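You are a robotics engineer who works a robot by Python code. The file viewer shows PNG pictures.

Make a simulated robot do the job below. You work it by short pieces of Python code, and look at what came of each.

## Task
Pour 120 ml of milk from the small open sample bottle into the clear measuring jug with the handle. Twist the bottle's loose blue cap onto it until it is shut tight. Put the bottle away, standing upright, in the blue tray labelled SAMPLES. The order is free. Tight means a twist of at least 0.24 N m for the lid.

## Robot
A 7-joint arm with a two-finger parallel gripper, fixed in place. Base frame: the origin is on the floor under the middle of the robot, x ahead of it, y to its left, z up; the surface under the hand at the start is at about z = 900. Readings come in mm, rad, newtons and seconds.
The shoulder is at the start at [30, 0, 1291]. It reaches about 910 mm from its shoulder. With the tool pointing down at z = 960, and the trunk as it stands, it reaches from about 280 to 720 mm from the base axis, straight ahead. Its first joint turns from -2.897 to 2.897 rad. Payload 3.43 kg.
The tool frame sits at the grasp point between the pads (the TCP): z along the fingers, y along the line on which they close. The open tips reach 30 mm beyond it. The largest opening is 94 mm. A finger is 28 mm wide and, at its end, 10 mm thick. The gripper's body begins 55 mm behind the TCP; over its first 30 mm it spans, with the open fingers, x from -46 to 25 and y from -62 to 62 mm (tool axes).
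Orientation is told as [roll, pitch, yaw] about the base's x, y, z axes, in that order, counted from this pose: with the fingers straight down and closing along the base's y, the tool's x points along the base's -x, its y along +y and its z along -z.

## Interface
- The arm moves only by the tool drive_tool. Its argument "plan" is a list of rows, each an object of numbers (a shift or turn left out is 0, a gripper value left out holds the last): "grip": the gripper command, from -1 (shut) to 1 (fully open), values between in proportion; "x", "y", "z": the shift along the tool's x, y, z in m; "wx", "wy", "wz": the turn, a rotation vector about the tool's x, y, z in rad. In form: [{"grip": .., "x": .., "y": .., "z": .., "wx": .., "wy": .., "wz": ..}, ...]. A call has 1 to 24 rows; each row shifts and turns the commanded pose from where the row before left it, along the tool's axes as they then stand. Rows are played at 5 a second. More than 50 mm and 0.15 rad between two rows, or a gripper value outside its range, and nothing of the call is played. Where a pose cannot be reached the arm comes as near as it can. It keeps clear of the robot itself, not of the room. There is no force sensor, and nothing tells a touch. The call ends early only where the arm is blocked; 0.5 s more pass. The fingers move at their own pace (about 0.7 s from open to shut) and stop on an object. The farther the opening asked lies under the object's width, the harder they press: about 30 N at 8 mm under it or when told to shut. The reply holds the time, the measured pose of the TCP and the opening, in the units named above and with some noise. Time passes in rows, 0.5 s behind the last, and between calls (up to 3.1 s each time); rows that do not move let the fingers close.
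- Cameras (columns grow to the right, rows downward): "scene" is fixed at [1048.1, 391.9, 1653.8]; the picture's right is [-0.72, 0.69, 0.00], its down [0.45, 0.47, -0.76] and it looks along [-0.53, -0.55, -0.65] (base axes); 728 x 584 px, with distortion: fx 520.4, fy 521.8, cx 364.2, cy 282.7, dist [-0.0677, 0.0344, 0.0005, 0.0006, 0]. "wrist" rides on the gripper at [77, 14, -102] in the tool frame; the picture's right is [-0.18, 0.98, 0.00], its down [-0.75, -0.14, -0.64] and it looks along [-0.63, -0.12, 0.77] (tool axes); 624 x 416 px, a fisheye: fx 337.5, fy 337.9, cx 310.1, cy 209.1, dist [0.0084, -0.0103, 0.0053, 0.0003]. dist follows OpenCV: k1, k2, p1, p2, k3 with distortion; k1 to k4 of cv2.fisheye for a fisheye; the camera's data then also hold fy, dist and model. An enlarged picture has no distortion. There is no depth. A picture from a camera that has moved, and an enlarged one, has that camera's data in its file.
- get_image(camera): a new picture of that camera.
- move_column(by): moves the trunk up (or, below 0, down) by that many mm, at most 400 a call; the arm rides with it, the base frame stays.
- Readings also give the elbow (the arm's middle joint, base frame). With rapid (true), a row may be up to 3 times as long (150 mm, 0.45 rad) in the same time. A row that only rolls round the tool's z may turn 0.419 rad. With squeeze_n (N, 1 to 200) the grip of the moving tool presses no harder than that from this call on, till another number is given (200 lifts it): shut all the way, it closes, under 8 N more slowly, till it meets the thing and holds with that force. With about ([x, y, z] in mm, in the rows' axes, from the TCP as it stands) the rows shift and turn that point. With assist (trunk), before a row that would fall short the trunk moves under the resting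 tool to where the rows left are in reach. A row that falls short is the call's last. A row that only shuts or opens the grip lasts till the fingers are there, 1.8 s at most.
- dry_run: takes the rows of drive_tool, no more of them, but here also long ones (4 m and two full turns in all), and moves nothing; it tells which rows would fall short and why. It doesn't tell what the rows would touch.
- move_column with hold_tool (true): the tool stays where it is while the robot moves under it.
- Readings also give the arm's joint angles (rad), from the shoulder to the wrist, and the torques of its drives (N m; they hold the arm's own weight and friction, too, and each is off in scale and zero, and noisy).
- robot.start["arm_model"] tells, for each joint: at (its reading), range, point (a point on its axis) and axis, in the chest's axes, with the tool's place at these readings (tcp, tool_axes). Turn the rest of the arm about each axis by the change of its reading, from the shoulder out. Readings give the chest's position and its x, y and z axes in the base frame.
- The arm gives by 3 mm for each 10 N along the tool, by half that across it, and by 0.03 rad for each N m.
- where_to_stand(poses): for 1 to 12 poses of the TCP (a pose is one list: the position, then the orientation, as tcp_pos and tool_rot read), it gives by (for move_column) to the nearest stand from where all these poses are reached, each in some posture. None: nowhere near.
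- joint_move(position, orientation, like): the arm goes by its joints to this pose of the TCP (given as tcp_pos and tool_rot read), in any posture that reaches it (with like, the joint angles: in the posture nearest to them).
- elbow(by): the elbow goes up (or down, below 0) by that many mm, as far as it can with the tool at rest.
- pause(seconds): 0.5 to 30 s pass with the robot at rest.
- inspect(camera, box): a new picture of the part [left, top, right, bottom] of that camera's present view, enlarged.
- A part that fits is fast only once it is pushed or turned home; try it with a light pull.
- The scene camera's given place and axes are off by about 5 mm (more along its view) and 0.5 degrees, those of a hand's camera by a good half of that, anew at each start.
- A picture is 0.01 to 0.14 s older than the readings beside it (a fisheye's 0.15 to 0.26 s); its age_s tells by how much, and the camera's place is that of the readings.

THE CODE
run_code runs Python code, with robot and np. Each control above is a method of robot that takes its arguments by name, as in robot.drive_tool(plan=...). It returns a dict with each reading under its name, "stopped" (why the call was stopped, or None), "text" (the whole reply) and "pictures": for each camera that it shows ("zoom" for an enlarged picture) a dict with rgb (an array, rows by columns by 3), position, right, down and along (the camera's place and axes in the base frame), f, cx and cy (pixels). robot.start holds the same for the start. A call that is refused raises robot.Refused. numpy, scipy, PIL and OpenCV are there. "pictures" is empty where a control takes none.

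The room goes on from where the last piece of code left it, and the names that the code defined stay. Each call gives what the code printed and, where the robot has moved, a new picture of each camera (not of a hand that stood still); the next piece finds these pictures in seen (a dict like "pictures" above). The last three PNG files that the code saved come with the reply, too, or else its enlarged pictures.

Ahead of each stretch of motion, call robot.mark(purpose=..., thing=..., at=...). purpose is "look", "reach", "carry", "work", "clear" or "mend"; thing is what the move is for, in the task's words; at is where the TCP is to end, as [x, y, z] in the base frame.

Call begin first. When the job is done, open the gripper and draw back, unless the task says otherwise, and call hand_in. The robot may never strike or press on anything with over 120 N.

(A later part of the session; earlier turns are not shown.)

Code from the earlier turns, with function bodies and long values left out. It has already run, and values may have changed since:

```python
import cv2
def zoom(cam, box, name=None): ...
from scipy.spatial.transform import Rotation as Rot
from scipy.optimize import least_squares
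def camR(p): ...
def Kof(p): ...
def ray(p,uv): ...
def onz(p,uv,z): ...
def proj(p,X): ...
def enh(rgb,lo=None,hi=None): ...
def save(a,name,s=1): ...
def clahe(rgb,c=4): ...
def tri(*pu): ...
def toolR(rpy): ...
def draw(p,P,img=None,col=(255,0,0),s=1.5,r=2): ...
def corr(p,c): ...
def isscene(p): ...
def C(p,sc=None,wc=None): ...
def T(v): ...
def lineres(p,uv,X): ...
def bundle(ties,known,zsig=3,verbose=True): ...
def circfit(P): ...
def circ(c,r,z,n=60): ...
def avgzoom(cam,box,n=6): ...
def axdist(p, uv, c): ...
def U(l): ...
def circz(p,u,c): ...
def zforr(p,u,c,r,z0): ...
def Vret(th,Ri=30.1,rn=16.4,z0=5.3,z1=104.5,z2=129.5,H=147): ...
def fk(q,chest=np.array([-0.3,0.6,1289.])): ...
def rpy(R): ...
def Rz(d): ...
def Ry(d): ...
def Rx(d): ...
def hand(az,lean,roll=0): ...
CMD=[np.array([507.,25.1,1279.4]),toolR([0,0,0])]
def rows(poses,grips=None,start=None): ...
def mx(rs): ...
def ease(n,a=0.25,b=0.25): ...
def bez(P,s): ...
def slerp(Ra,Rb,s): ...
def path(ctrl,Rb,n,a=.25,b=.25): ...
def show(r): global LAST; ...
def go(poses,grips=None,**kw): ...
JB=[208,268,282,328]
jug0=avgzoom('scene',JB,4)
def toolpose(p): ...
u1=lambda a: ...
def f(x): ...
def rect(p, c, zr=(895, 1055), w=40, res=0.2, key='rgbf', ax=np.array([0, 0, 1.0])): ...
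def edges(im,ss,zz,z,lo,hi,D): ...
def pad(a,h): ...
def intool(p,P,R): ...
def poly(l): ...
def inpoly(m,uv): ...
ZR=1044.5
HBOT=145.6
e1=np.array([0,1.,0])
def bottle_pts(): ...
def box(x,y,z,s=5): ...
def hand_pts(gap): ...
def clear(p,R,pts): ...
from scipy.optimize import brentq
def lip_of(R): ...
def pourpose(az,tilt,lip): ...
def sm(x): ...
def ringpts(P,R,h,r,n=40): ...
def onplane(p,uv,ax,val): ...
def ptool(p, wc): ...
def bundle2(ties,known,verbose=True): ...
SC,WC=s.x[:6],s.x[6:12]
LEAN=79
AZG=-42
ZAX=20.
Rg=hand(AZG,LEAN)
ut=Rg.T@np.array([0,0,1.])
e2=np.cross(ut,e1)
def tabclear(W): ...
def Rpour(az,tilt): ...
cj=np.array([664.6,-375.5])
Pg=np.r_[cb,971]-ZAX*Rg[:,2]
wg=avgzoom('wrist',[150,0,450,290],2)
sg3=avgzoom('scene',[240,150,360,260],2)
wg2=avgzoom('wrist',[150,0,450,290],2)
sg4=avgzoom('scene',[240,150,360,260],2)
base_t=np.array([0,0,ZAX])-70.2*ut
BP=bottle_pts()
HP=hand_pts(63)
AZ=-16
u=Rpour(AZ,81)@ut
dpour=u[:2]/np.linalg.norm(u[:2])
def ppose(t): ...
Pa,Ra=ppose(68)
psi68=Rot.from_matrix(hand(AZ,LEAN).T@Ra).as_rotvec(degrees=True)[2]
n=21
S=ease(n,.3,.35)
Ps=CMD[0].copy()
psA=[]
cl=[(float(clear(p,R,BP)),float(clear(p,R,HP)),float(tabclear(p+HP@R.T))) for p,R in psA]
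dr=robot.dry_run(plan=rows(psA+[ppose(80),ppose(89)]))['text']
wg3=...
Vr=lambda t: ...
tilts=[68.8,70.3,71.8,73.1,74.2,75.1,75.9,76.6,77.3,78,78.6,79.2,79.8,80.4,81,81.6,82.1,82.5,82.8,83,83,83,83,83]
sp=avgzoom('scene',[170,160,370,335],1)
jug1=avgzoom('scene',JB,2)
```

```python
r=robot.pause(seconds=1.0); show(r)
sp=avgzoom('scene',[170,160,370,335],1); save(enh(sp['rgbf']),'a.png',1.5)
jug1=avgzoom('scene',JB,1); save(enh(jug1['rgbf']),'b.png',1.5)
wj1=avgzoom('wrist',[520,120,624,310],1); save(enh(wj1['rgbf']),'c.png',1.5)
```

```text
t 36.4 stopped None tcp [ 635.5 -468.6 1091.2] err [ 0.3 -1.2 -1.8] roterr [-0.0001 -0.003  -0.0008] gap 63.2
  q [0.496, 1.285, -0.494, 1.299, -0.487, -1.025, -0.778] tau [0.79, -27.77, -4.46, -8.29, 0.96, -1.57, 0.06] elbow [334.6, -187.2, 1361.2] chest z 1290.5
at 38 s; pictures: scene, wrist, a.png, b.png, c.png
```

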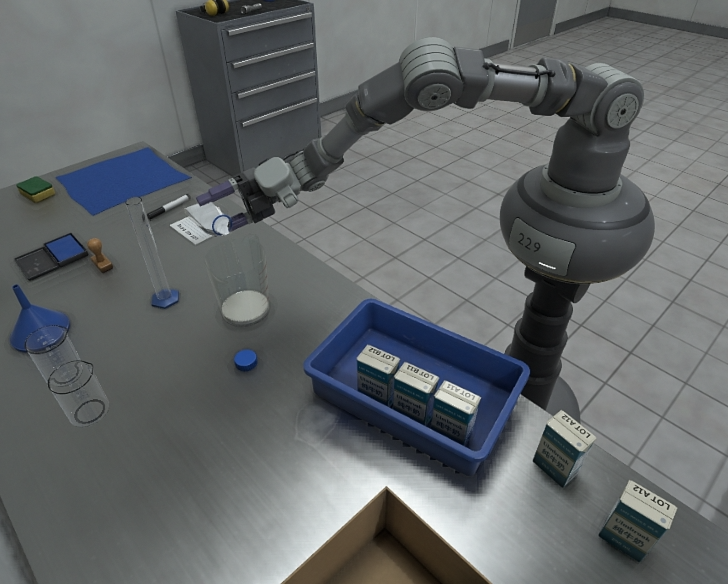

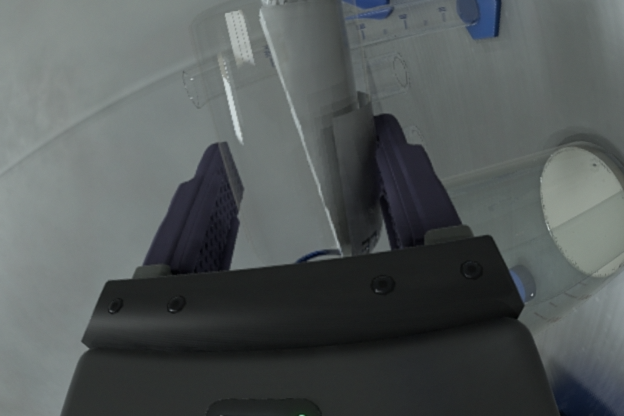

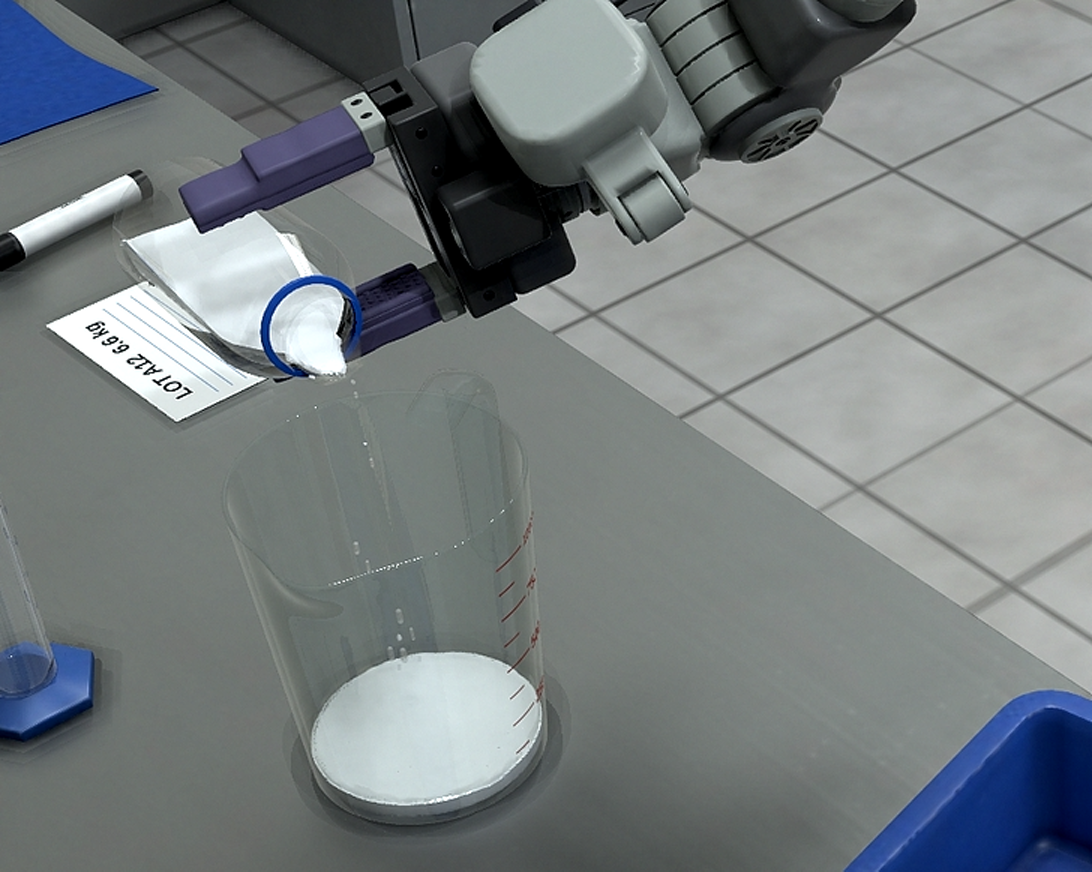

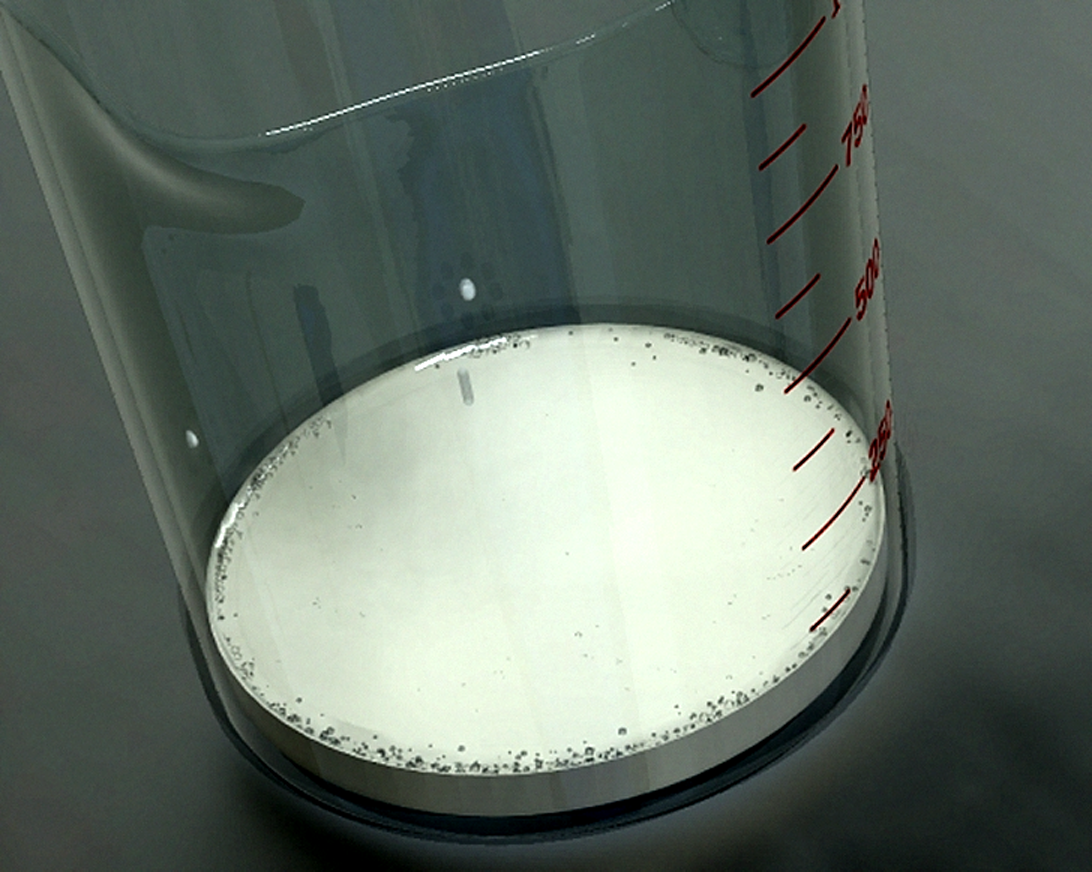

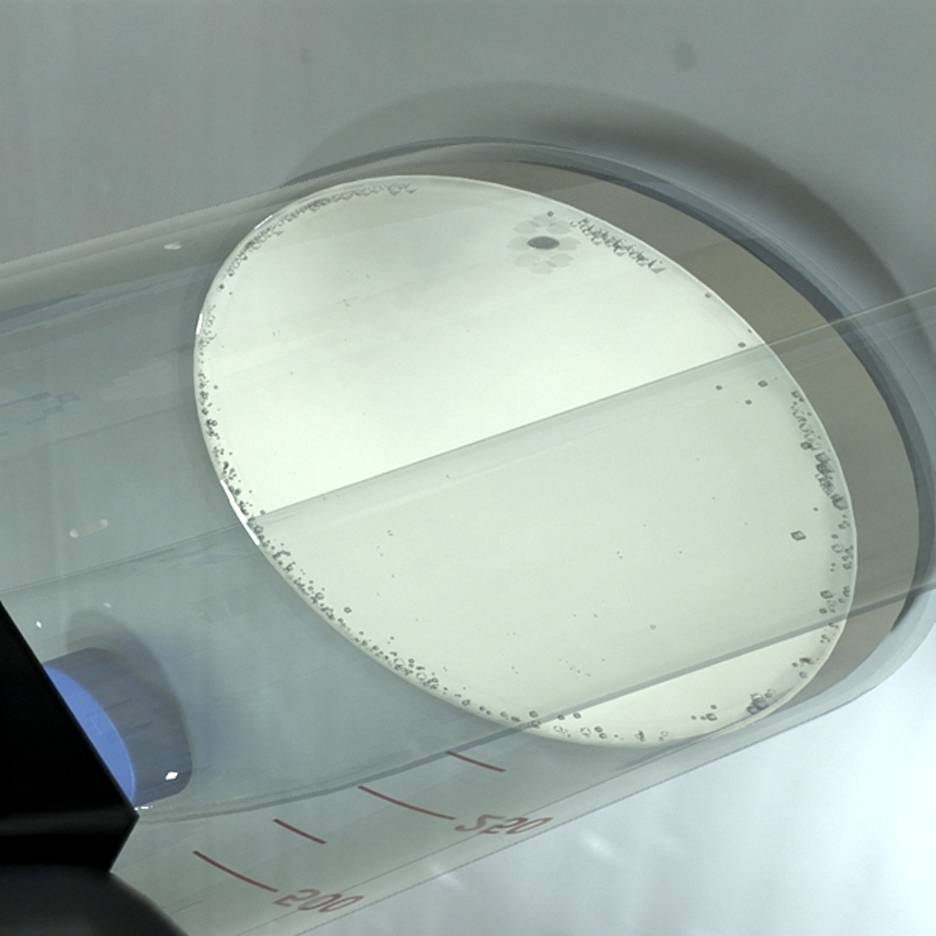

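```python
from scipy.ndimage import map_coordinates
def surface(p,zg=913,thr=None):
    a=p['rgbf'].mean(2); c=proj(C(p),np.r_[cj,zg])[0]; E=[]
    for an in np.linspace(0,2*np.pi,90,endpoint=False):
        X=np.c_[cj[0]+np.arange(40,56,.05)*np.cos(an),cj[1]+np.arange(40,56,.05)*np.sin(an),np.full(320,zg)]
        uv=proj(C(p),X); v=map_coordinates(a,[uv[:,1],uv[:,0]],order=1,mode='nearest')
        hi=np.median(v[:40]); lo=np.median(v[-70:]); 
        if hi-lo<25: continue
        k=np.where(v>hi-0.35*(hi-lo))[0].max(); E.append(uv[k])
    return np.array(E)
def fitsurf(p,E,c):
    s=least_squares(lambda x:np.linalg.norm(onz(C(p),E,x[0])[:,:2]-(c+x[2]*np.array([-.89,.45])),axis=1)-x[1],[913,48,0],loss='soft_l1',f_scale=.15); return s.x.round(2),np.median(abs(s.fun)).round(2)
E=surface(jug1); print('top',fitsurf(jug1,E,cj))
bot=U([(260,745),(330,785),(420,810),(500,816),(600,806),(700,775),(780,728),(850,660),(882,590)])
print('bottom',[ (z,circfit(onz(C(jug1),bot,z))) for z in (902,903,904,905)])
print('top free',[ (z,circfit(onz(C(jug1),E,z))) for z in (912,913,914,915)])
# ticks: left ends
tk=U([(812,629),(803,549),(794,470),(786,392),(777,318),(768,243),(760,169),(752,96)])
def oncone(p,uv,c,r0,k):
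    return np.array([least_squares(lambda x:np.linalg.norm(onz(C(p),u,x[0])[0,:2]-c)-(r0+k*(x[0]-900)),[1040],bounds=(axdist(C(p),u,c)[1][0],1200)).x[0] for u in uv])
for y in (950,1000): pass
print(oncone(jug0,tk,cj,49.3,0.072).round(1))
im,ss,zz,D=rect(jug0,cj,zr=(880,1000),w=70)
for z in (915,935,960,985): print(z,edges(im,ss,zz,z,-60,-44,D),edges(im,ss,zz,z,44,60,D))
```

```text
top (array([ 9.1374e+02,  4.7810e+01, -7.9000e-01]), np.float64(0.31))
bottom [(902, (array([ 663.2, -379.9]), np.float64(48.97), np.float64(0.33))), (903, (array([ 663.7, -378.9]), np.float64(48.91), np.float64(0.33))), (904, (array([ 664.2, -377.9]), np.float64(48.84), np.float64(0.33))), (905, (array([ 664.7, -376.8]), np.float64(48.78), np.float64(0.33)))]
top free [(912, (array([ 664.4, -377.6]), np.float64(47.86), np.float64(0.61))), (913, (array([ 664.9, -376.6]), np.float64(47.8), np.float64(0.61))), (914, (array([ 665.4, -375.5]), np.float64(47.73), np.float64(0.61))), (915, (array([ 666. , -374.5]), np.float64(47.67), np.float64(0.61)))]
[ 921.2  937.2  952.6  967.5  981.5  995.4 1008.8 1021.7]
915 [(-51.1, 3.9), (-49.9, -1.4), (-48.5, 1.7), (-47.5, -1.6), (-46.9, -1.0), (-45.7, 0.6)] [(45.3, -1.4), (45.9, 2.5), (46.9, -6.5), (47.7, 5.0), (48.5, -1.9), (49.1, 4.3), (50.5, -3.7)]
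935 [(-52.5, 4.0), (-51.3, -1.4), (-50.3, -1.2), (-49.7, 1.7), (-48.7, -1.6), (-47.1, -0.7)] [(47.7, 0.9), (48.5, 1.4), (49.5, -1.5), (50.9, 1.3), (52.1, -4.4)]
960 [(-53.9, 4.3), (-52.7, -1.3), (-51.9, -1.0), (-51.3, 1.6), (-50.3, -1.4), (-44.1, 1.7)] [(43.9, -0.9), (48.9, 0.7), (50.1, 1.2), (51.3, -2.2), (51.9, 1.1), (52.7, 1.1), (53.9, -4.8)]
985 [(-55.5, 4.0), (-54.3, -1.4), (-53.5, -1.1), (-52.9, 1.6), (-51.5, -1.3), (-44.7, 1.1)] [(44.9, -1.2), (45.7, -0.6), (50.9, 0.9), (52.1, 1.4), (53.1, -2.0), (53.9, 1.0), (54.7, -3.9), (55.3, 5.3), (55.9, -5.3)]
at 38 s; pictures: none, as the robot has not moved
```

```python
def unroll(p,c,r0,k,a0,a1,zr=(895,942),res=0.1):
    an=np.radians(np.arange(a0,a1,0.15)); zz=np.arange(zr[1],zr[0],-res); A,Z=np.meshgrid(an,zz); Rr=r0+k*(Z-900)
    X=np.stack([c[0]+Rr*np.cos(A),c[1]+Rr*np.sin(A),Z],-1); uv=proj(C(p),X.reshape(-1,3)).reshape(A.shape+(2,)).astype(np.float32)
    return cv2.remap(p['rgbf'].astype(np.float32),uv[...,0],uv[...,1],cv2.INTER_CUBIC),np.degrees(an),zz
def vedges(im,an,zz,a,w=4,thr=.8):
    col=im[:,abs(an-a)<w].mean((1,2)); g=np.gradient(cv2.GaussianBlur(col[None],(0,0),1.5)[0])
    return [(round(float(zz[i]),1),round(float(g[i]),1)) for i in range(1,len(zz)-1) if abs(g[i])>thr and abs(g[i])>=max(abs(g[i-1]),abs(g[i+1]))]
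cjs=np.array([665.3,-375.8])
im,an,zz=unroll(jug1,cjs,47.9,.066,-10,140); 
for a in (20,45,63,80,100): print(a,vedges(im,an,zz,a))
im2,an2,zz2=unroll(jug1,cjs,47.9,.066,170,320)
for a in (200,225,243,260,280): print(a,vedges(im2,an2,zz2,a))
im3,an3,zz3=unroll(wj1,cjs,47.9,.066,150,300)
for a in (190,210,230,250): print('w',a,vedges(im3,an3,zz3,a,thr=.5))
save(np.vstack([enh(im),enh(im3)]),'a.png')
```

```text
20 [(919.9, -1.3), (918.7, -1.7), (917.4, -2.2), (915.9, 3.2), (915.1, -9.4), (914.3, 1.1), (906.5, -2.3), (903.9, 1.4), (900.9, -2.7), (899.8, 2.5)]
45 [(920.8, -0.8), (919.6, 0.8), (917.1, -3.0), (916.2, 1.0), (915.8, -1.4), (915.3, 2.3), (914.6, -6.1), (906.1, -3.9), (901.9, 2.7), (901.2, -1.2), (900.0, 2.1)]
63 [(917.9, -1.5), (917.0, -0.8), (915.6, -3.1), (915.0, 3.2), (914.3, -6.1), (905.8, -6.8), (905.0, 1.5), (902.6, 1.5), (901.3, -1.0), (900.7, 1.2), (900.0, 2.2)]
80 [(917.5, -1.4), (916.0, -2.6), (914.9, 1.6), (914.2, -5.9), (905.6, -7.5), (903.5, 2.6), (900.8, -2.4), (900.1, 5.3)]
100 [(915.3, -2.7), (914.6, 3.3), (913.9, -6.3), (905.4, -6.5), (904.7, 1.9), (900.5, -0.9), (899.9, 2.1), (898.8, 1.8)]
200 [(913.8, 5.7), (913.0, -1.0), (911.0, 3.4), (907.2, -1.1), (905.8, 1.1)]
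225 [(917.5, -1.0), (913.7, 6.3), (912.6, 1.1), (911.9, 1.0), (910.6, 1.0)]
243 [(914.4, -0.9), (913.8, 6.0), (912.9, 6.3), (912.0, -3.5), (910.8, 2.7)]
260 [(918.6, -1.0), (915.6, -1.0), (913.7, 7.2), (912.6, 8.8), (912.0, -7.1)]
280 [(914.3, -0.9), (913.6, 5.9)]
w 190 [(921.0, -1.6), (918.9, 0.7), (917.8, -1.8), (916.9, 1.4), (915.9, -3.8), (907.8, -1.9), (905.5, 0.9), (905.0, -20.2)]
w 210 [(918.1, -1.3), (917.2, -2.4), (916.5, 1.2), (915.8, 1.5), (915.0, 1.2), (914.4, -6.1), (905.9, -4.2), (904.9, 1.6), (903.1, 2.6), (901.3, -3.2), (900.4, -2.7), (899.9, -2.7)]
w 230 [(916.2, -0.6), (914.3, -1.3), (913.9, 1.3), (913.3, -10.0), (904.7, -4.6), (902.3, 3.4), (901.1, 1.2), (899.8, 0.7), (899.2, -0.7), (898.8, -0.6), (897.7, -0.6), (897.1, -0.6), (896.4, -0.5)]
w 250 [(923.3, -1.8), (920.0, 1.9), (918.1, 0.6), (917.2, -0.9), (916.7, -0.6), (915.8, -2.8), (915.1, 1.0), (914.3, 1.6), (912.8, 1.7), (912.1, -7.9), (903.4, -3.2), (902.5, 0.6), (901.3, 2.2), (899.2, 1.2), (897.3, -0.6)]
at 38 s; pictures: a.png
```

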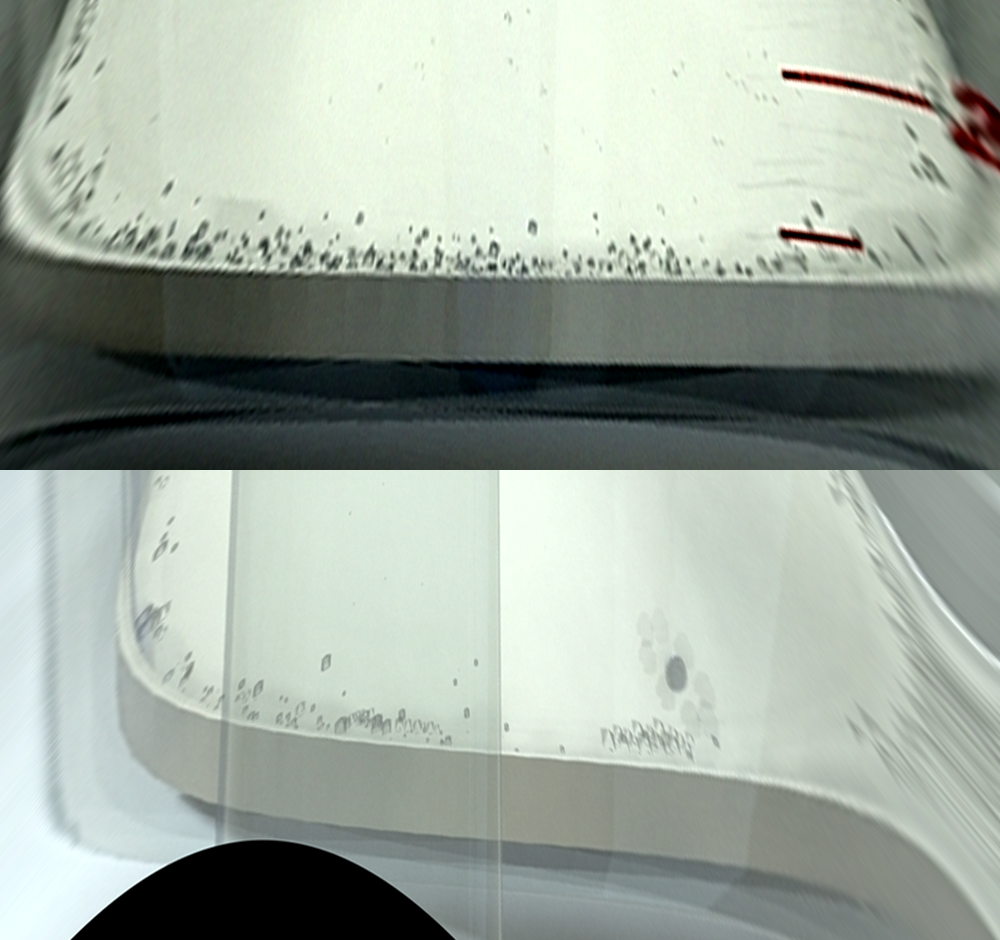

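```python
wg4=avgzoom('wrist',[150,0,450,290],2)
save(np.hstack([enh(wg3['rgbf']),enh(wg4['rgbf'])]),'a.png',1.2)
def juglevel(p,zg):
    pts_=[]
    for a0,a1,sg_ in ((5,125,-1),(185,305,1)):
        im,an,zz=unroll(p,cjs,47.9,.066,a0,a1,zr=(zg-3.5,zg+3.5))
        for a in np.arange(a0+5,a1-4,5):
            col=im[:,abs(an-a)<1.5].mean((1,2)); g=np.gradient(cv2.GaussianBlur(col[None],(0,0),1.5)[0])*sg_
            cand=[i for i in range(1,len(zz)-1) if g[i]>0.55*g.max() and g[i]>=max(g[i-1],g[i+1])]
            if not cand: continue
            z=zz[cand[-1] if sg_<0 else cand[0]]; r_=47.9+.066*(z-900)
            pts_.append([cjs[0]+r_*np.cos(np.radians(a)),cjs[1]+r_*np.sin(np.radians(a)),z])
    return proj(C(p),np.array(pts_))
E=juglevel(jug1,914); res=fitsurf(jug1,E,cjs); print(res)
cjs2=cjs+res[0][2]*np.array([-.89,.45])
tkz=oncone(jug0,tk,cjs2,50.0,0.067); print(tkz.round(2),np.diff(tkz).round(2))
def Vjug(z): return 125-(tkz[0]-z)*np.pi*(48+.066*((z+tkz[0])/2-900))**2/1000
print('V',Vjug(res[0][0]))
```

```text
(array([9.1396e+02, 4.8460e+01, 4.4000e-01]), np.float64(0.12))
[ 921.8   937.63  952.97  967.69  981.62  995.46 1008.75 1021.65] [15.82 15.34 14.72 13.92 13.84 13.29 12.9 ]
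V 65.40101580875643
at 38 s; pictures: a.png
```

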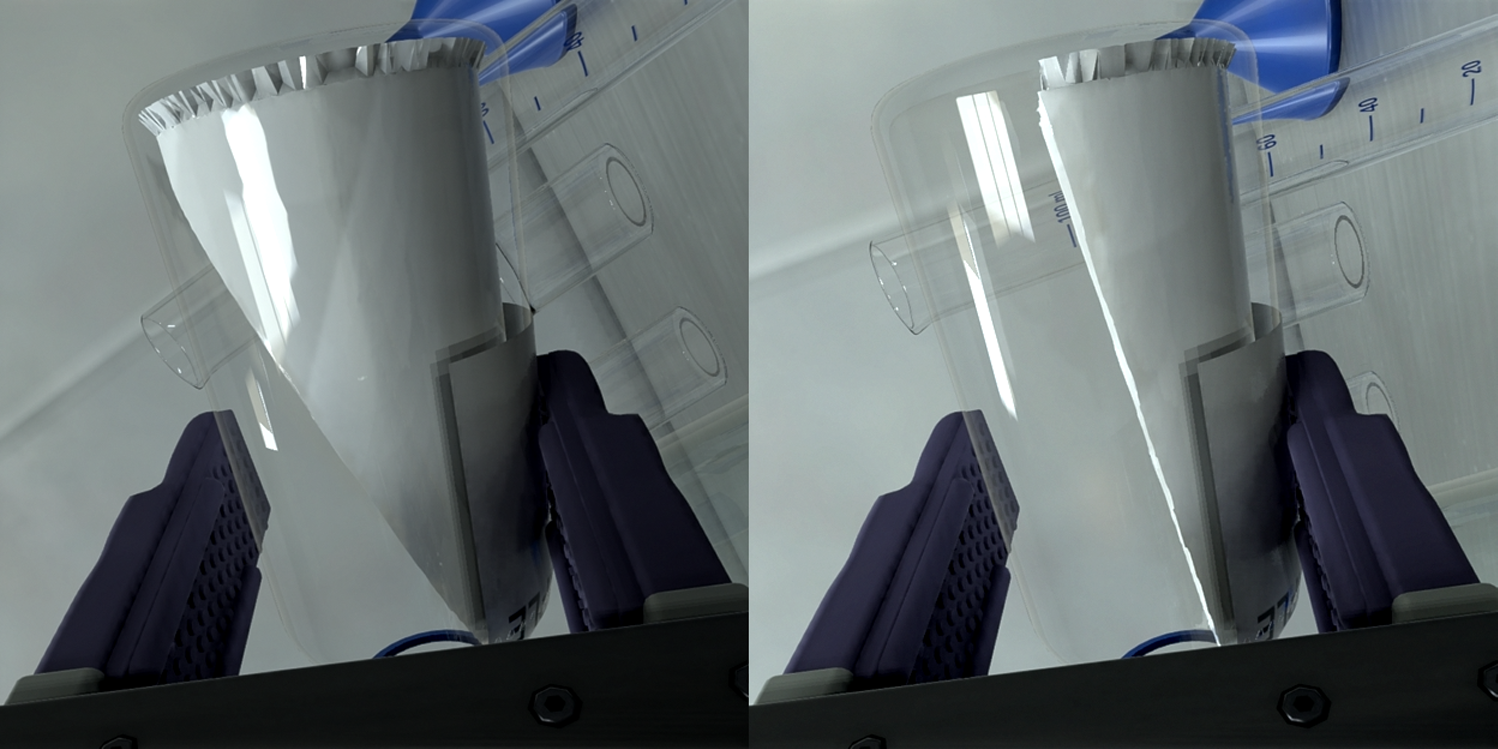

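```python
def Vplane(nb,d,Ri=30.2,rn=16.3,z0=2.7,z1=99,z2=127,H=145.6):
    # liquid where nb.(x,y,h) < d in the bottle frame
    z=np.linspace(z0,H,1500); r=np.interp(z,[z0,z1,z2,H],[Ri,Ri,rn,rn]); s_=np.hypot(nb[0],nb[1])
    q=np.clip(-(d-nb[2]*z)/s_/r,-1,1); return np.trapezoid(r**2*(np.arccos(q)-q*np.sqrt(1-q*q)),z)/1000
def bottlevol(p,uv,Rtool,rr=28.):
    q=ptool(p,WC); o=q['position']-base_t; B=np.array([e1,e2,ut]); o=B@o; D_=ray(q,uv)@B.T; nb=B@(Rtool.T@[0,0,1.]); out=[]
    for d in D_:
        a=d[:2]@d[:2]; b=o[:2]@d[:2]; c=o[:2]@o[:2]-rr*rr; t=(-b-np.sqrt(max(b*b-a*c,0)))/a; X=o+t*d; out.append((round(X[2]),round(nb@X,1),round(Vplane(nb,nb@X),1)))
    return out
print(bottlevol(wg3,np.array([(186,225),(222,280),(262,340),(315,420),(380,510),(440,595)])/1.2,Ra))
print(bottlevol(wg4,np.array([(1058-749,170),(1090-749,262),(1118-749,350),(1150-749,450),(1185-749,550),(1212-749,625)])/1.2,CMD[1]))
print([(t,round(64.5+Vr(83)-Vr(t),1)) for t in (86,87,87.5,88,88.5,89)])
```

```text
[(19, np.float64(28.9), np.float64(202.0)), (27, np.float64(28.6), np.float64(199.7)), (37, np.float64(28.4), np.float64(198.8)), (50, np.float64(28.6), np.float64(199.8)), (67, np.float64(28.3), np.float64(198.2)), (87, np.float64(28.7), np.float64(200.4))]
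[(16, np.float64(5.9), np.float64(152.8)), (28, np.float64(5.7), np.float64(151.4)), (40, np.float64(5.9), np.float64(152.6)), (57, np.float64(6.1), np.float64(154.0)), (77, np.float64(5.8), np.float64(151.7)), (95, np.float64(5.4), np.float64(148.7))]
[(86, np.float64(94.7)), (87, np.float64(104.4)), (87.5, np.float64(109.1)), (88, np.float64(113.8)), (88.5, np.float64(118.4)), (89, np.float64(122.9))]
at 38 s; pictures: none, as the robot has not moved
```

```python
Ew=U([(420,176),(330,186),(260,222),(215,280),(194,360),(203,440),(235,515),(300,600),(400,678),(500,722),(600,744),(700,741),(790,702),(845,630),(857,555),(835,460),(790,380),(720,293),(620,225),(520,189)])
# refine on the strongest edge along the radial direction
def refine(p,uv,c_uv,w=4):
    a=cv2.GaussianBlur(p['rgbf'].mean(2),(0,0),.7); out=[]
    for u in uv:
        d=(u-c_uv)/np.linalg.norm(u-c_uv); t=np.arange(-w,w,.1); L=u+t[:,None]*d; v=map_coordinates(a,[L[:,1],L[:,0]],order=3); out.append(L[np.argmin(np.gradient(v))])
    return np.array(out)
Ew=refine(wj1,Ew,Ew.mean(0))
zt_,rt_=res[0][0],res[0][1]
def shifted(p,x): q=dict(C(p)); q['position']=q['position']+x; return q
s=least_squares(lambda x:np.r_[np.linalg.norm(onz(shifted(wj1,x),Ew,zt_)[:,:2]-cjs2,axis=1)-rt_,x/30],[0,0,0.],loss='soft_l1',f_scale=.15); print(s.x,s.fun.round(2))
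Wq=shifted(wj1,s.x)
for a,b in [((759,387),(797,536)),((648,345),(762,384)),((653,357),(748,402)),((633,364),(719,388)),((615,339),(741,345)),((571,333),(708,295)),((567,553),(448,477)),((578,634),(390,533)),((617,661),(390,573)),((622,731),(347,609)),((461,748),(263,513)),((358,526),(346,303))]:
    X,e=tri((C(jug1),u1(a)),(Wq,u1(b))); print(X,e,np.linalg.norm(X[:2]-cjs2).round(1))
for a,b in [((812,629),(448,753)),((849,590),(503,770)),((803,549),(359,787)),((864,480),(447,818)),((794,470),(274,820)),((833,431),(325,843)),((786,392),(194,852))]:
    X,e=tri((C(jug1),u1(a)),(Wq,u1(b))); print('tick',X,e,np.linalg.norm(X[:2]-cjs2).round(1))
```

```text
[-2.2984465   2.11359582  0.83814774] [-0.1  -0.08  0.12  0.03  0.02  0.    0.13 -0.05  0.15 -0.75 -0.49 -0.37
  0.26  0.21  0.12  0.08  0.02 -0.03 -0.07 -0.1  -0.08  0.07  0.03]
[ 622.7 -382.5  913.6] [0.2, 0.2] 42.8
[ 629.  -402.1  913.4] [0.2, 0.2] 44.6
[ 630.  -399.2  913.5] [0.3, 0.3] 42.1
[ 633.  -400.1  913.4] [0.3, 0.3] 40.2
[ 631.7 -406.8  913.4] [0.3, 0.3] 45.6
[ 635.7 -412.6  913.4] [0.2, 0.2] 47.1
[ 664.  -372.1  913.5] [0.1, 0.1] 3.6
[ 672.6 -356.5  913.5] [0.0, 0.0] 20.6
[ 671.9 -348.   913.5] [0.2, 0.2] 28.5
[ 679.5 -335.4  913.4] [0.1, 0.1] 42.8
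[ 697.6 -348.3  913.5] [0.1, 0.1] 42.6
[ 682.5 -398.5  913.4] [0.1, 0.1] 28.9
tick [ 652.5 -325.2  922.3] [0.0, 0.0] 51.9
tick [ 644.1 -328.3  922.3] [0.1, 0.1] 51.7
tick [ 652.4 -324.1  938.3] [0.1, 0.1] 53.0
tick [ 638.  -329.8  938.5] [0.3, 0.3] 53.1
tick [ 652.1 -323.1  953.7] [0.1, 0.1] 54.0
tick [ 643.3 -326.1  953.5] [0.0, 0.0] 54.0
tick [ 651.7 -322.2  968.4] [0.2, 0.2] 55.0
at 38 s; pictures: none, as the robot has not moved
```

```python
def Vr2(t,head): 
    a=np.radians(t); return Vplane(np.array([np.sin(a),0,np.cos(a)]),145.6*np.cos(a)-16.3*np.sin(a)+head)
hd_=brentq(lambda h:Vr2(83,h)-(201-59),0,8); print(hd_)
print([(t,round(201-Vr2(t,hd_),1),round(201-Vr2(t,hd_-.7),1)) for t in (86,87,88,88.5,89,89.5,90)])
def Vjug(zedge): return 125-(922.3-(zedge-.5))*np.pi*(48.3+.066*((zedge+922.3)/2-900))**2/1000
print(Vjug(913.96))
```

```text
2.913639923386992
[(86, np.float64(90.2), np.float64(95.2)), (87, np.float64(100.3), np.float64(105.3)), (88, np.float64(110.3), np.float64(115.1)), (88.5, np.float64(115.2), np.float64(119.9)), (89, np.float64(120.0), np.float64(124.7)), (89.5, np.float64(124.8), np.float64(129.4)), (90, np.float64(129.5), np.float64(134.0))]
56.96184599905516
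at 38 s; pictures: none, as the robot has not moved
```

```python
tilts=list(83+5.8*ease(13,.15,.3))
print([(float(clear(*ppose(t),BP)),float(clear(*ppose(t),HP))) for t in (88.8,)])
robot.mark(purpose='work',thing='pour milk into the measuring jug',at=ppose(88.8)[0].round(0).tolist())
r=go([ppose(t) for t in tilts])
r=robot.pause(seconds=4.0); show(r)
jug2=avgzoom('scene',JB,1); save(enh(jug2['rgbf']),'b.png',1.5)
sp=avgzoom('scene',[170,160,370,335],1); save(enh(sp['rgbf']),'a.png',1.5)
E=juglevel(jug2,921); res2=fitsurf(jug2,E,cjs); print(res2,Vjug(res2[0][0]))
```

```text
[(18.8, 19.0)]
t 41.1 stopped None tcp [ 636.7 -466.1 1096.7] err [-0.   0.3 -0. ] roterr [0.0013 0.0056 0.0043] gap 63.1
  q [0.475, 1.285, -0.529, 1.302, -0.483, -1.026, -0.853] tau [1.05, -27.83, -4.65, -7.97, 0.88, -1.56, 0.05] elbow [338.7, -180.7, 1362.6] chest z 1290.5
t 45.1 stopped None tcp [ 636.6 -466.1 1096.8] err [-0.1  0.3  0.1] roterr [0.0013 0.0056 0.0043] gap 63.1
  q [0.475, 1.285, -0.529, 1.302, -0.485, -1.026, -0.853] tau [0.67, -27.05, -4.8, -8.02, 0.89, -1.46, 0.05] elbow [338.7, -180.7, 1362.6] chest z 1290.5
(array([9.2177e+02, 4.9980e+01, 2.5000e-01]), np.float64(0.12)) 116.98970495370949
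at 47 s; pictures: scene, wrist, b.png, a.png
```

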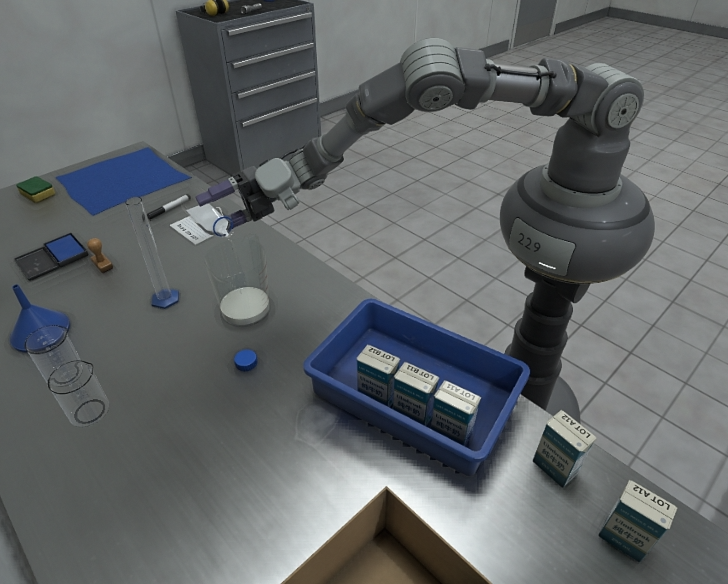

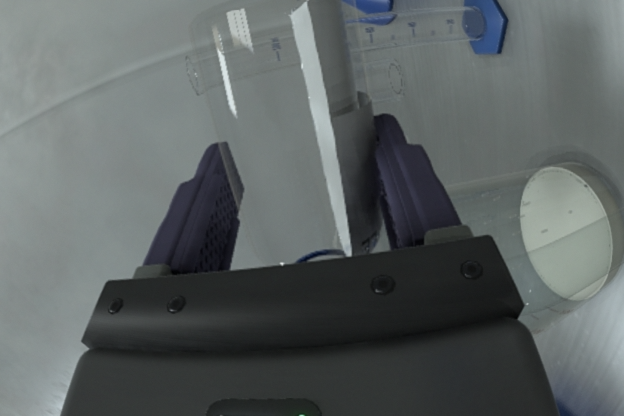

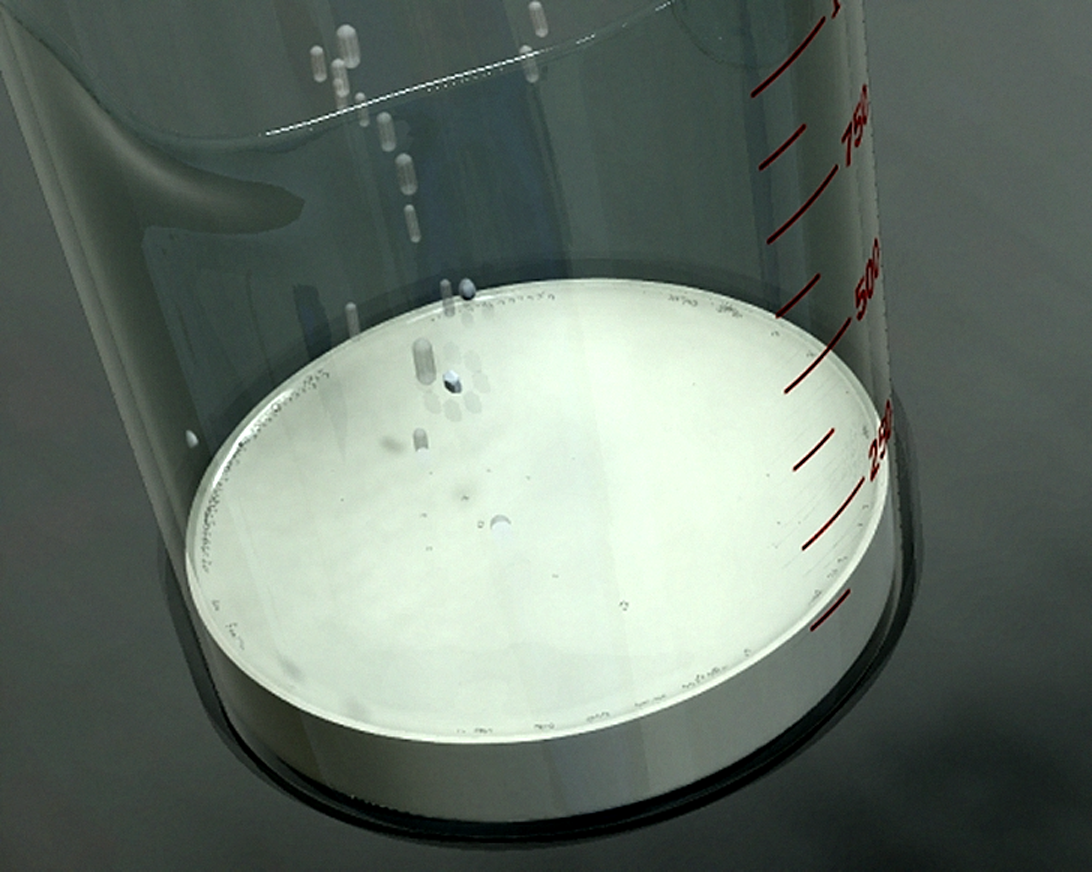

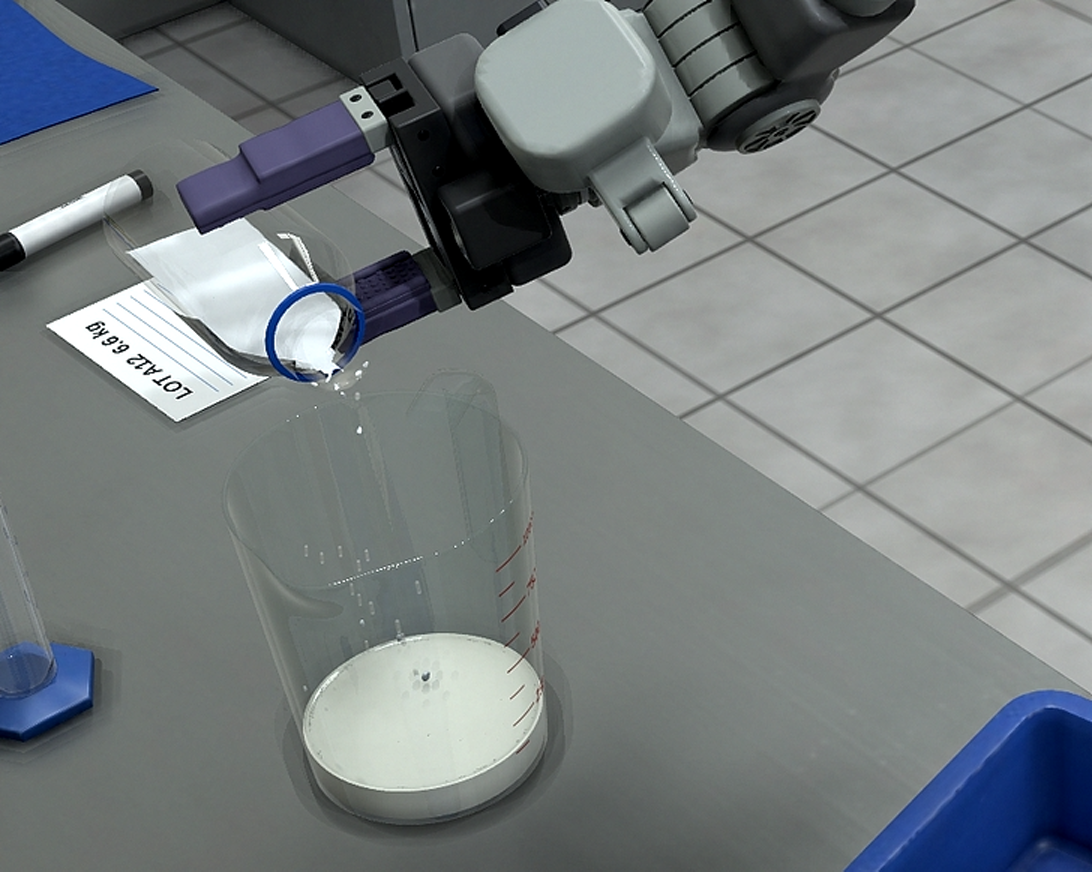

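```python
jug3=avgzoom('scene',JB,1); save(enh(jug3['rgbf']),'b.png',1.5)
wj3=avgzoom('wrist',[500,140,624,330],1); save(enh(wj3['rgbf']),'c.png',1.5)
E=juglevel(jug3,921.5); res3=fitsurf(jug3,E,cjs); print(res3,Vjug(res3[0][0]))
im,an,zz=unroll(jug3,cjs,48.5,.066,-10,140); 
for a in (45,63,80): print(a,vedges(im,an,zz,a))
```

```text
(array([9.2246e+02, 5.0000e+01, 4.6000e-01]), np.float64(0.11)) 122.3534041753125
45 [(925.4, -1.1), (924.1, 2.2), (923.4, 1.2), (922.7, -11.7), (905.5, -3.4), (902.6, 1.1), (902.0, -4.3), (901.2, 4.0), (899.4, 1.6), (895.3, 1.4)]
63 [(925.2, -1.3), (923.7, 2.1), (922.5, -10.5), (921.8, 0.9), (905.2, -6.0), (904.4, 1.2), (902.5, 1.6), (901.7, -2.1), (900.3, 1.9), (899.4, 1.5)]
80 [(925.7, -0.8), (923.5, 2.1), (922.2, -9.1), (905.0, -6.5), (902.9, 1.8), (901.4, -2.5), (899.5, 3.4)]
at 51 s; pictures: b.png, c.png
```

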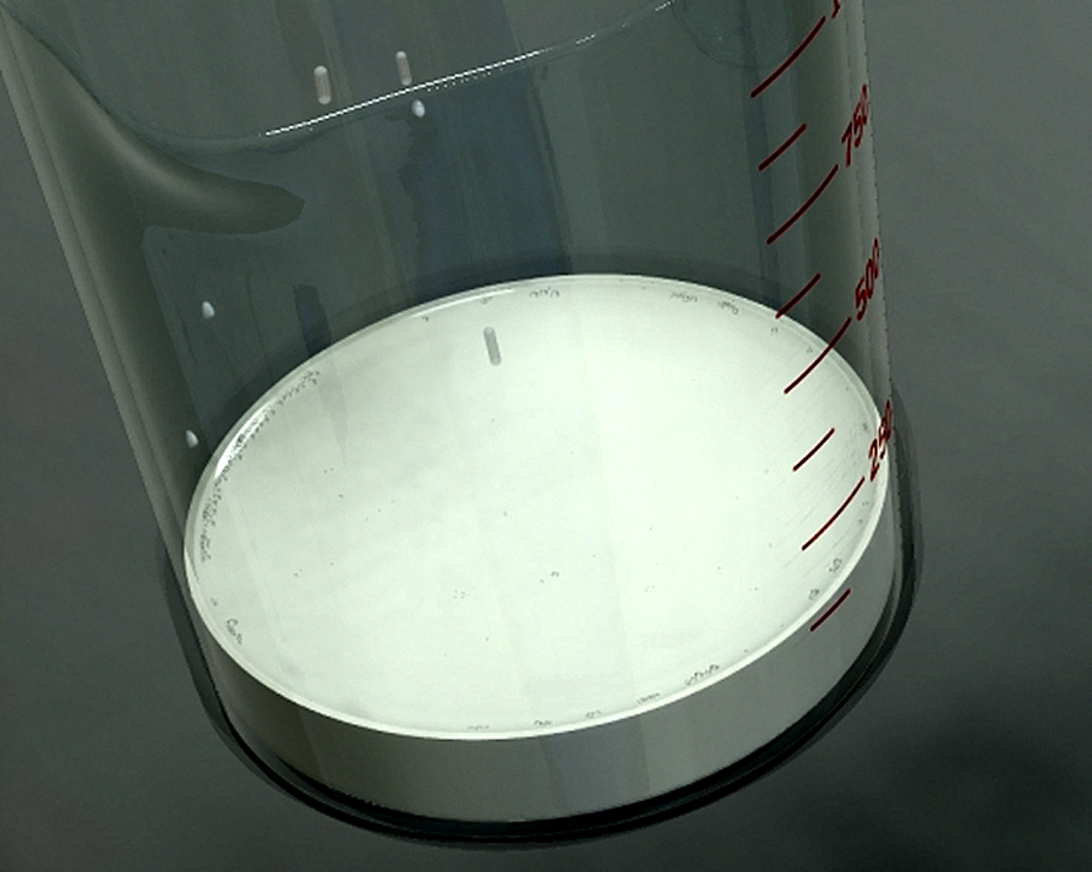

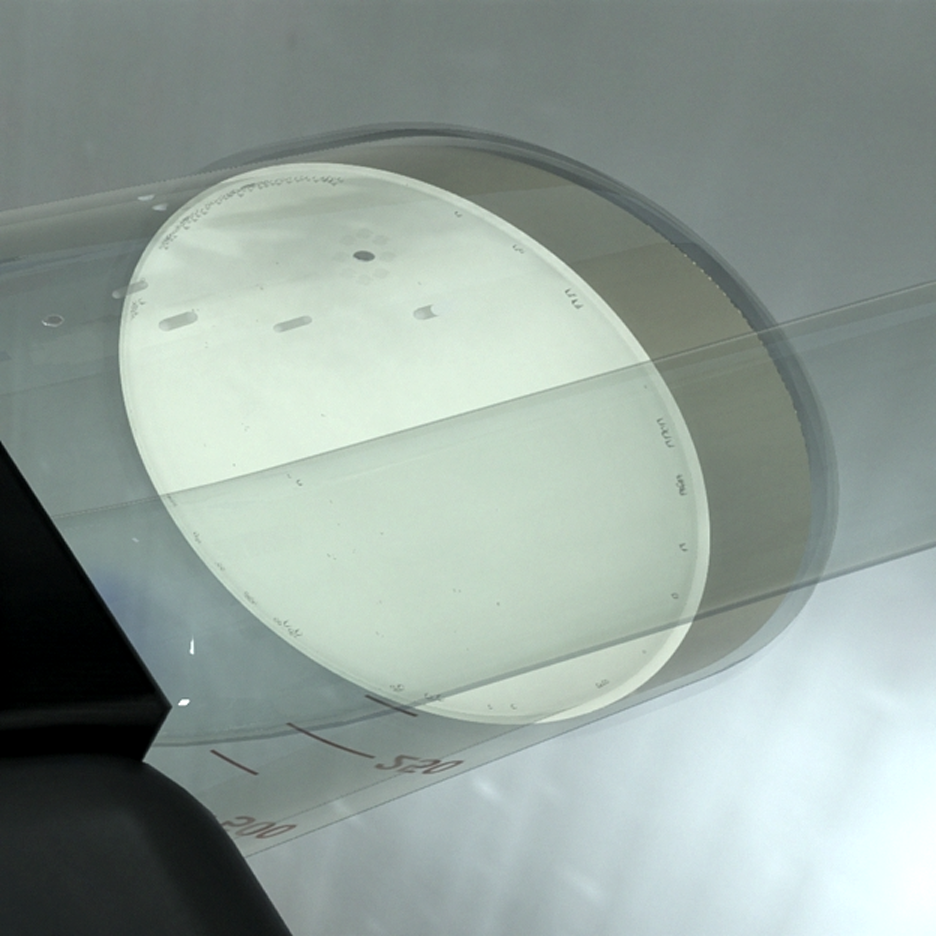

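```python
cs=np.array([505.,-335.]); AZS=-30
Rs_=hand(AZS,LEAN); Pset=np.r_[cs,971-0.5]-ZAX*Rs_[:,2]
back=[ppose(t) for t in (86,81,75,69,63)]
Pb,Rb=back[-1]; psib=Rot.from_matrix(hand(AZ,LEAN).T@Rb).as_rotvec(degrees=True)[2]
n=19; psC=[]
for i,s_ in enumerate(ease(n,.2,.4)):
    t=(i+1)/n
    psC.append((bez([Pb,Pb+[-60,-25,45],[470,-420,1130],Pset+[0,0,110],Pset+[0,0,6]],s_),hand(AZ+(AZS-AZ)*sm(t/.8),LEAN,psib*(1-np.sin(min(1,t/.68)*np.pi/2)))))
allp=back+psC
cl=[(float(clear(p,R,BP)),float(clear(p,R,HP)),float(tabclear(p+HP@R.T))) for p,R in allp]; print(mx(rows(allp)),cl)
if np.min(cl)>10:
    robot.mark(purpose='carry',thing='sample bottle',at=Pset.round(0).tolist())
    r=go(allp)
    wg5=avgzoom('wrist',[150,0,450,290],2)
    save(np.hstack([enh(wg2['rgbf']),enh(wg5['rgbf'])]),'a.png')
```

```text
(np.float64(23.5), np.float64(0.137)) [(17.5, 16.7, 146.0), (18.2, 16.0, 143.4), (18.6, 12.4, 140.7), (22.9, 11.3, 142.7), (25.3, 13.3, 137.1), (28.3, 16.4, 128.7), (34.3, 22.8, 125.0), (41.6, 30.1, 125.2), (33.5, 37.9, 127.4), (23.4, 43.8, 128.8), (16.4, 48.2, 128.4), (15.1, 53.2, 126.2), (16.5, 60.9, 122.4), (26.8, 68.7, 116.4), (40.9, 72.1, 107.3), (55.5, 76.0, 94.8), (67.9, 79.4, 79.2), (70.6, 81.0, 62.9), (72.0, 84.1, 47.8), (73.4, 86.8, 36.0), (74.7, 88.6, 29.1), (75.4, 89.6, 26.8), (75.9, 90.1, 25.7), (76.1, 90.2, 25.5)]
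t 56.3 stopped None tcp [ 489.1 -325.7  979.9] err [ 1.1 -0.5 -0.4] roterr [-0.0012  0.0062  0.001 ] gap 63.1
  q [0.684, 1.278, 0.016, 1.965, -0.152, -1.471, -0.037] tau [0.86, -21.7, -0.18, -3.93, -0.12, -1.75, -0.02] elbow [306.9, -224.1, 1357.7] chest z 1290.5
at 56 s; pictures: scene, wrist, a.png
```

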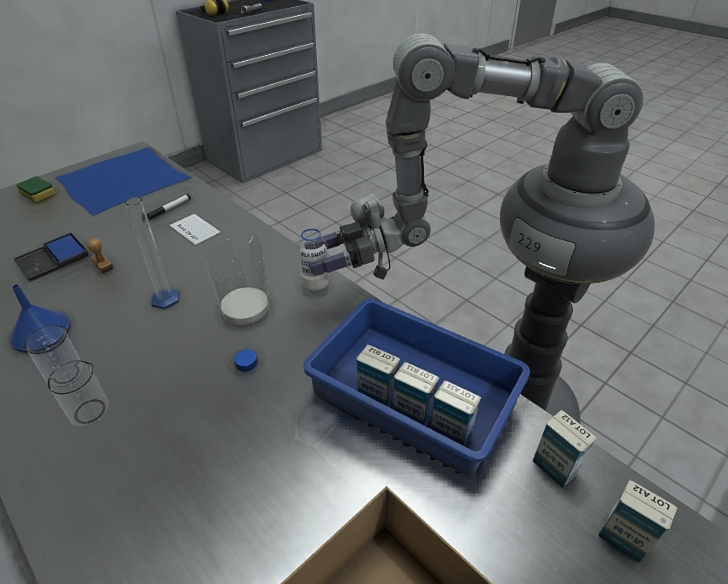

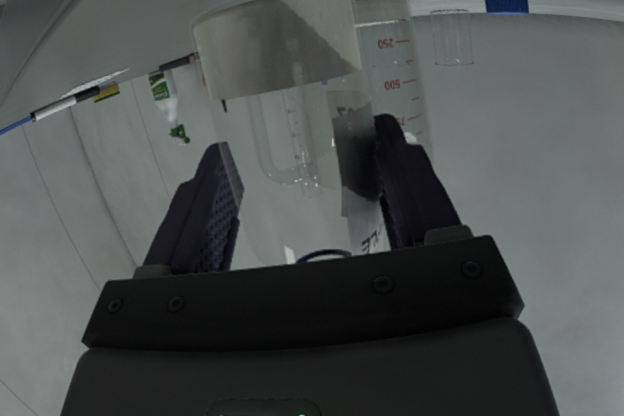

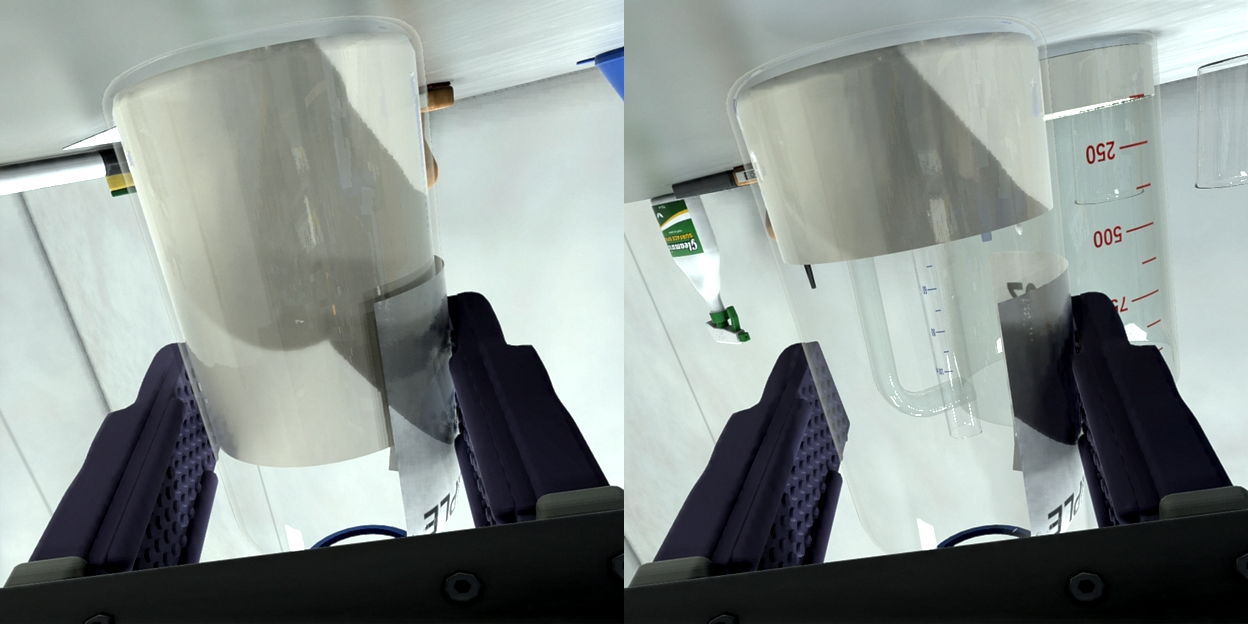

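```python
wj4=avgzoom('wrist',[350,0,425,60],3); save(enh(wj4['rgbf']),'a.png',1.5)
jug4=avgzoom('scene',JB,2); E=juglevel(jug4,922); res4=fitsurf(jug4,E,cjs); print(res4,Vjug(res4[0][0]))
def bunroll(p,r_=30.0):
    q=ptool(p,WC); an=np.radians(np.arange(-50,50,.2)); hh=np.arange(85,-5,-.1); A,H=np.meshgrid(an,hh)
    o=q['position']-base_t; f_=o-(o@ut)*ut; f_/=np.linalg.norm(f_); g_=np.cross(ut,f_)
    X=base_t+H[...,None]*ut+r_*(np.cos(A)[...,None]*f_+np.sin(A)[...,None]*g_); uv=proj(q,X.reshape(-1,3)).reshape(A.shape+(2,)).astype(np.float32)
    return cv2.remap(p['rgbf'].astype(np.float32),uv[...,0],uv[...,1],cv2.INTER_CUBIC),np.degrees(an),hh
wg5=avgzoom('wrist',[150,0,450,290],2)
for p in (wg2,wg5):
    im,an,hh=bunroll(p)
    for a in (-20,0,20): print(a,vedges(im,an,hh,a,2,.8))
sp=avgzoom('scene',[170,200,370,345],2); save(enh(sp['rgbf']),'b.png',1.5)
```

```text
(array([9.2239e+02, 4.9000e+01, 4.6000e-01]), np.float64(0.12)) 121.80881300645466
-20 [(81.1, -4.6), (76.0, 1.2), (75.4, -8.9), (62.5, -1.6), (61.4, -1.8), (46.4, 1.4), (44.2, 1.5), (24.9, 1.2), (7.4, 1.0), (6.8, 1.1), (6.2, 1.3), (4.9, -1.1), (4.3, -1.2), (3.8, 1.5), (1.5, -0.9), (-0.7, -21.1)]
0 [(75.4, -5.3), (49.8, -3.4), (5.5, -0.8), (3.8, 5.3), (2.0, 0.9), (-2.0, -19.1)]
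20 [(75.4, -2.9), (49.0, -1.9), (4.2, -1.3), (3.8, 2.3), (2.1, 1.0), (1.8, 1.1), (1.4, -0.8), (-4.0, -16.2)]
-20 [(81.1, -4.1), (55.9, -1.5), (54.3, 9.4), (52.9, -1.2), (51.9, -6.6), (33.8, -1.3), (32.4, -6.4), (23.3, 1.0), (15.6, 0.9), (15.0, 1.6), (14.2, 1.6), (5.5, -2.0), (5.3, -2.0), (4.6, -1.5), (3.8, 6.1), (3.1, -0.9), (-0.7, -23.3)]
0 [(65.5, 1.1), (65.2, -1.1), (64.8, 1.2), (64.4, -1.1), (64.1, 0.8), (63.8, -0.9), (63.1, -3.4), (62.7, 1.5), (62.3, -1.3), (61.6, -1.1), (58.6, 0.9), (57.2, 2.9), (55.6, -5.8), (55.1, 5.3), (54.5, 1.9), (53.3, -0.9), (52.2, -1.0), (51.6, -3.2), (51.2, 3.3), (47.7, -5.3), (47.3, 5.2), (46.6, 1.6), (43.7, -2.9), (43.3, 2.8), (39.8, -5.8), (39.4, 5.3), (38.8, 1.4), (35.9, -2.8), (35.5, 2.5), (32.4, -9.3), (4.3, -0.9), (3.8, 8.7), (2.0, 1.1), (1.4, -0.8), (-2.0, -20.4)]
20 [(62.7, -1.7), (61.1, 2.0), (60.6, -1.0), (59.5, 1.0), (57.6, -1.4), (55.8, -0.9), (55.2, -0.9), (54.6, -0.8), (32.4, -6.1), (5.2, -2.6), (4.2, -1.0), (3.8, 6.5), (2.3, 1.4), (1.4, -1.0), (-4.0, -18.4)]
at 56 s; pictures: a.png, b.png
```

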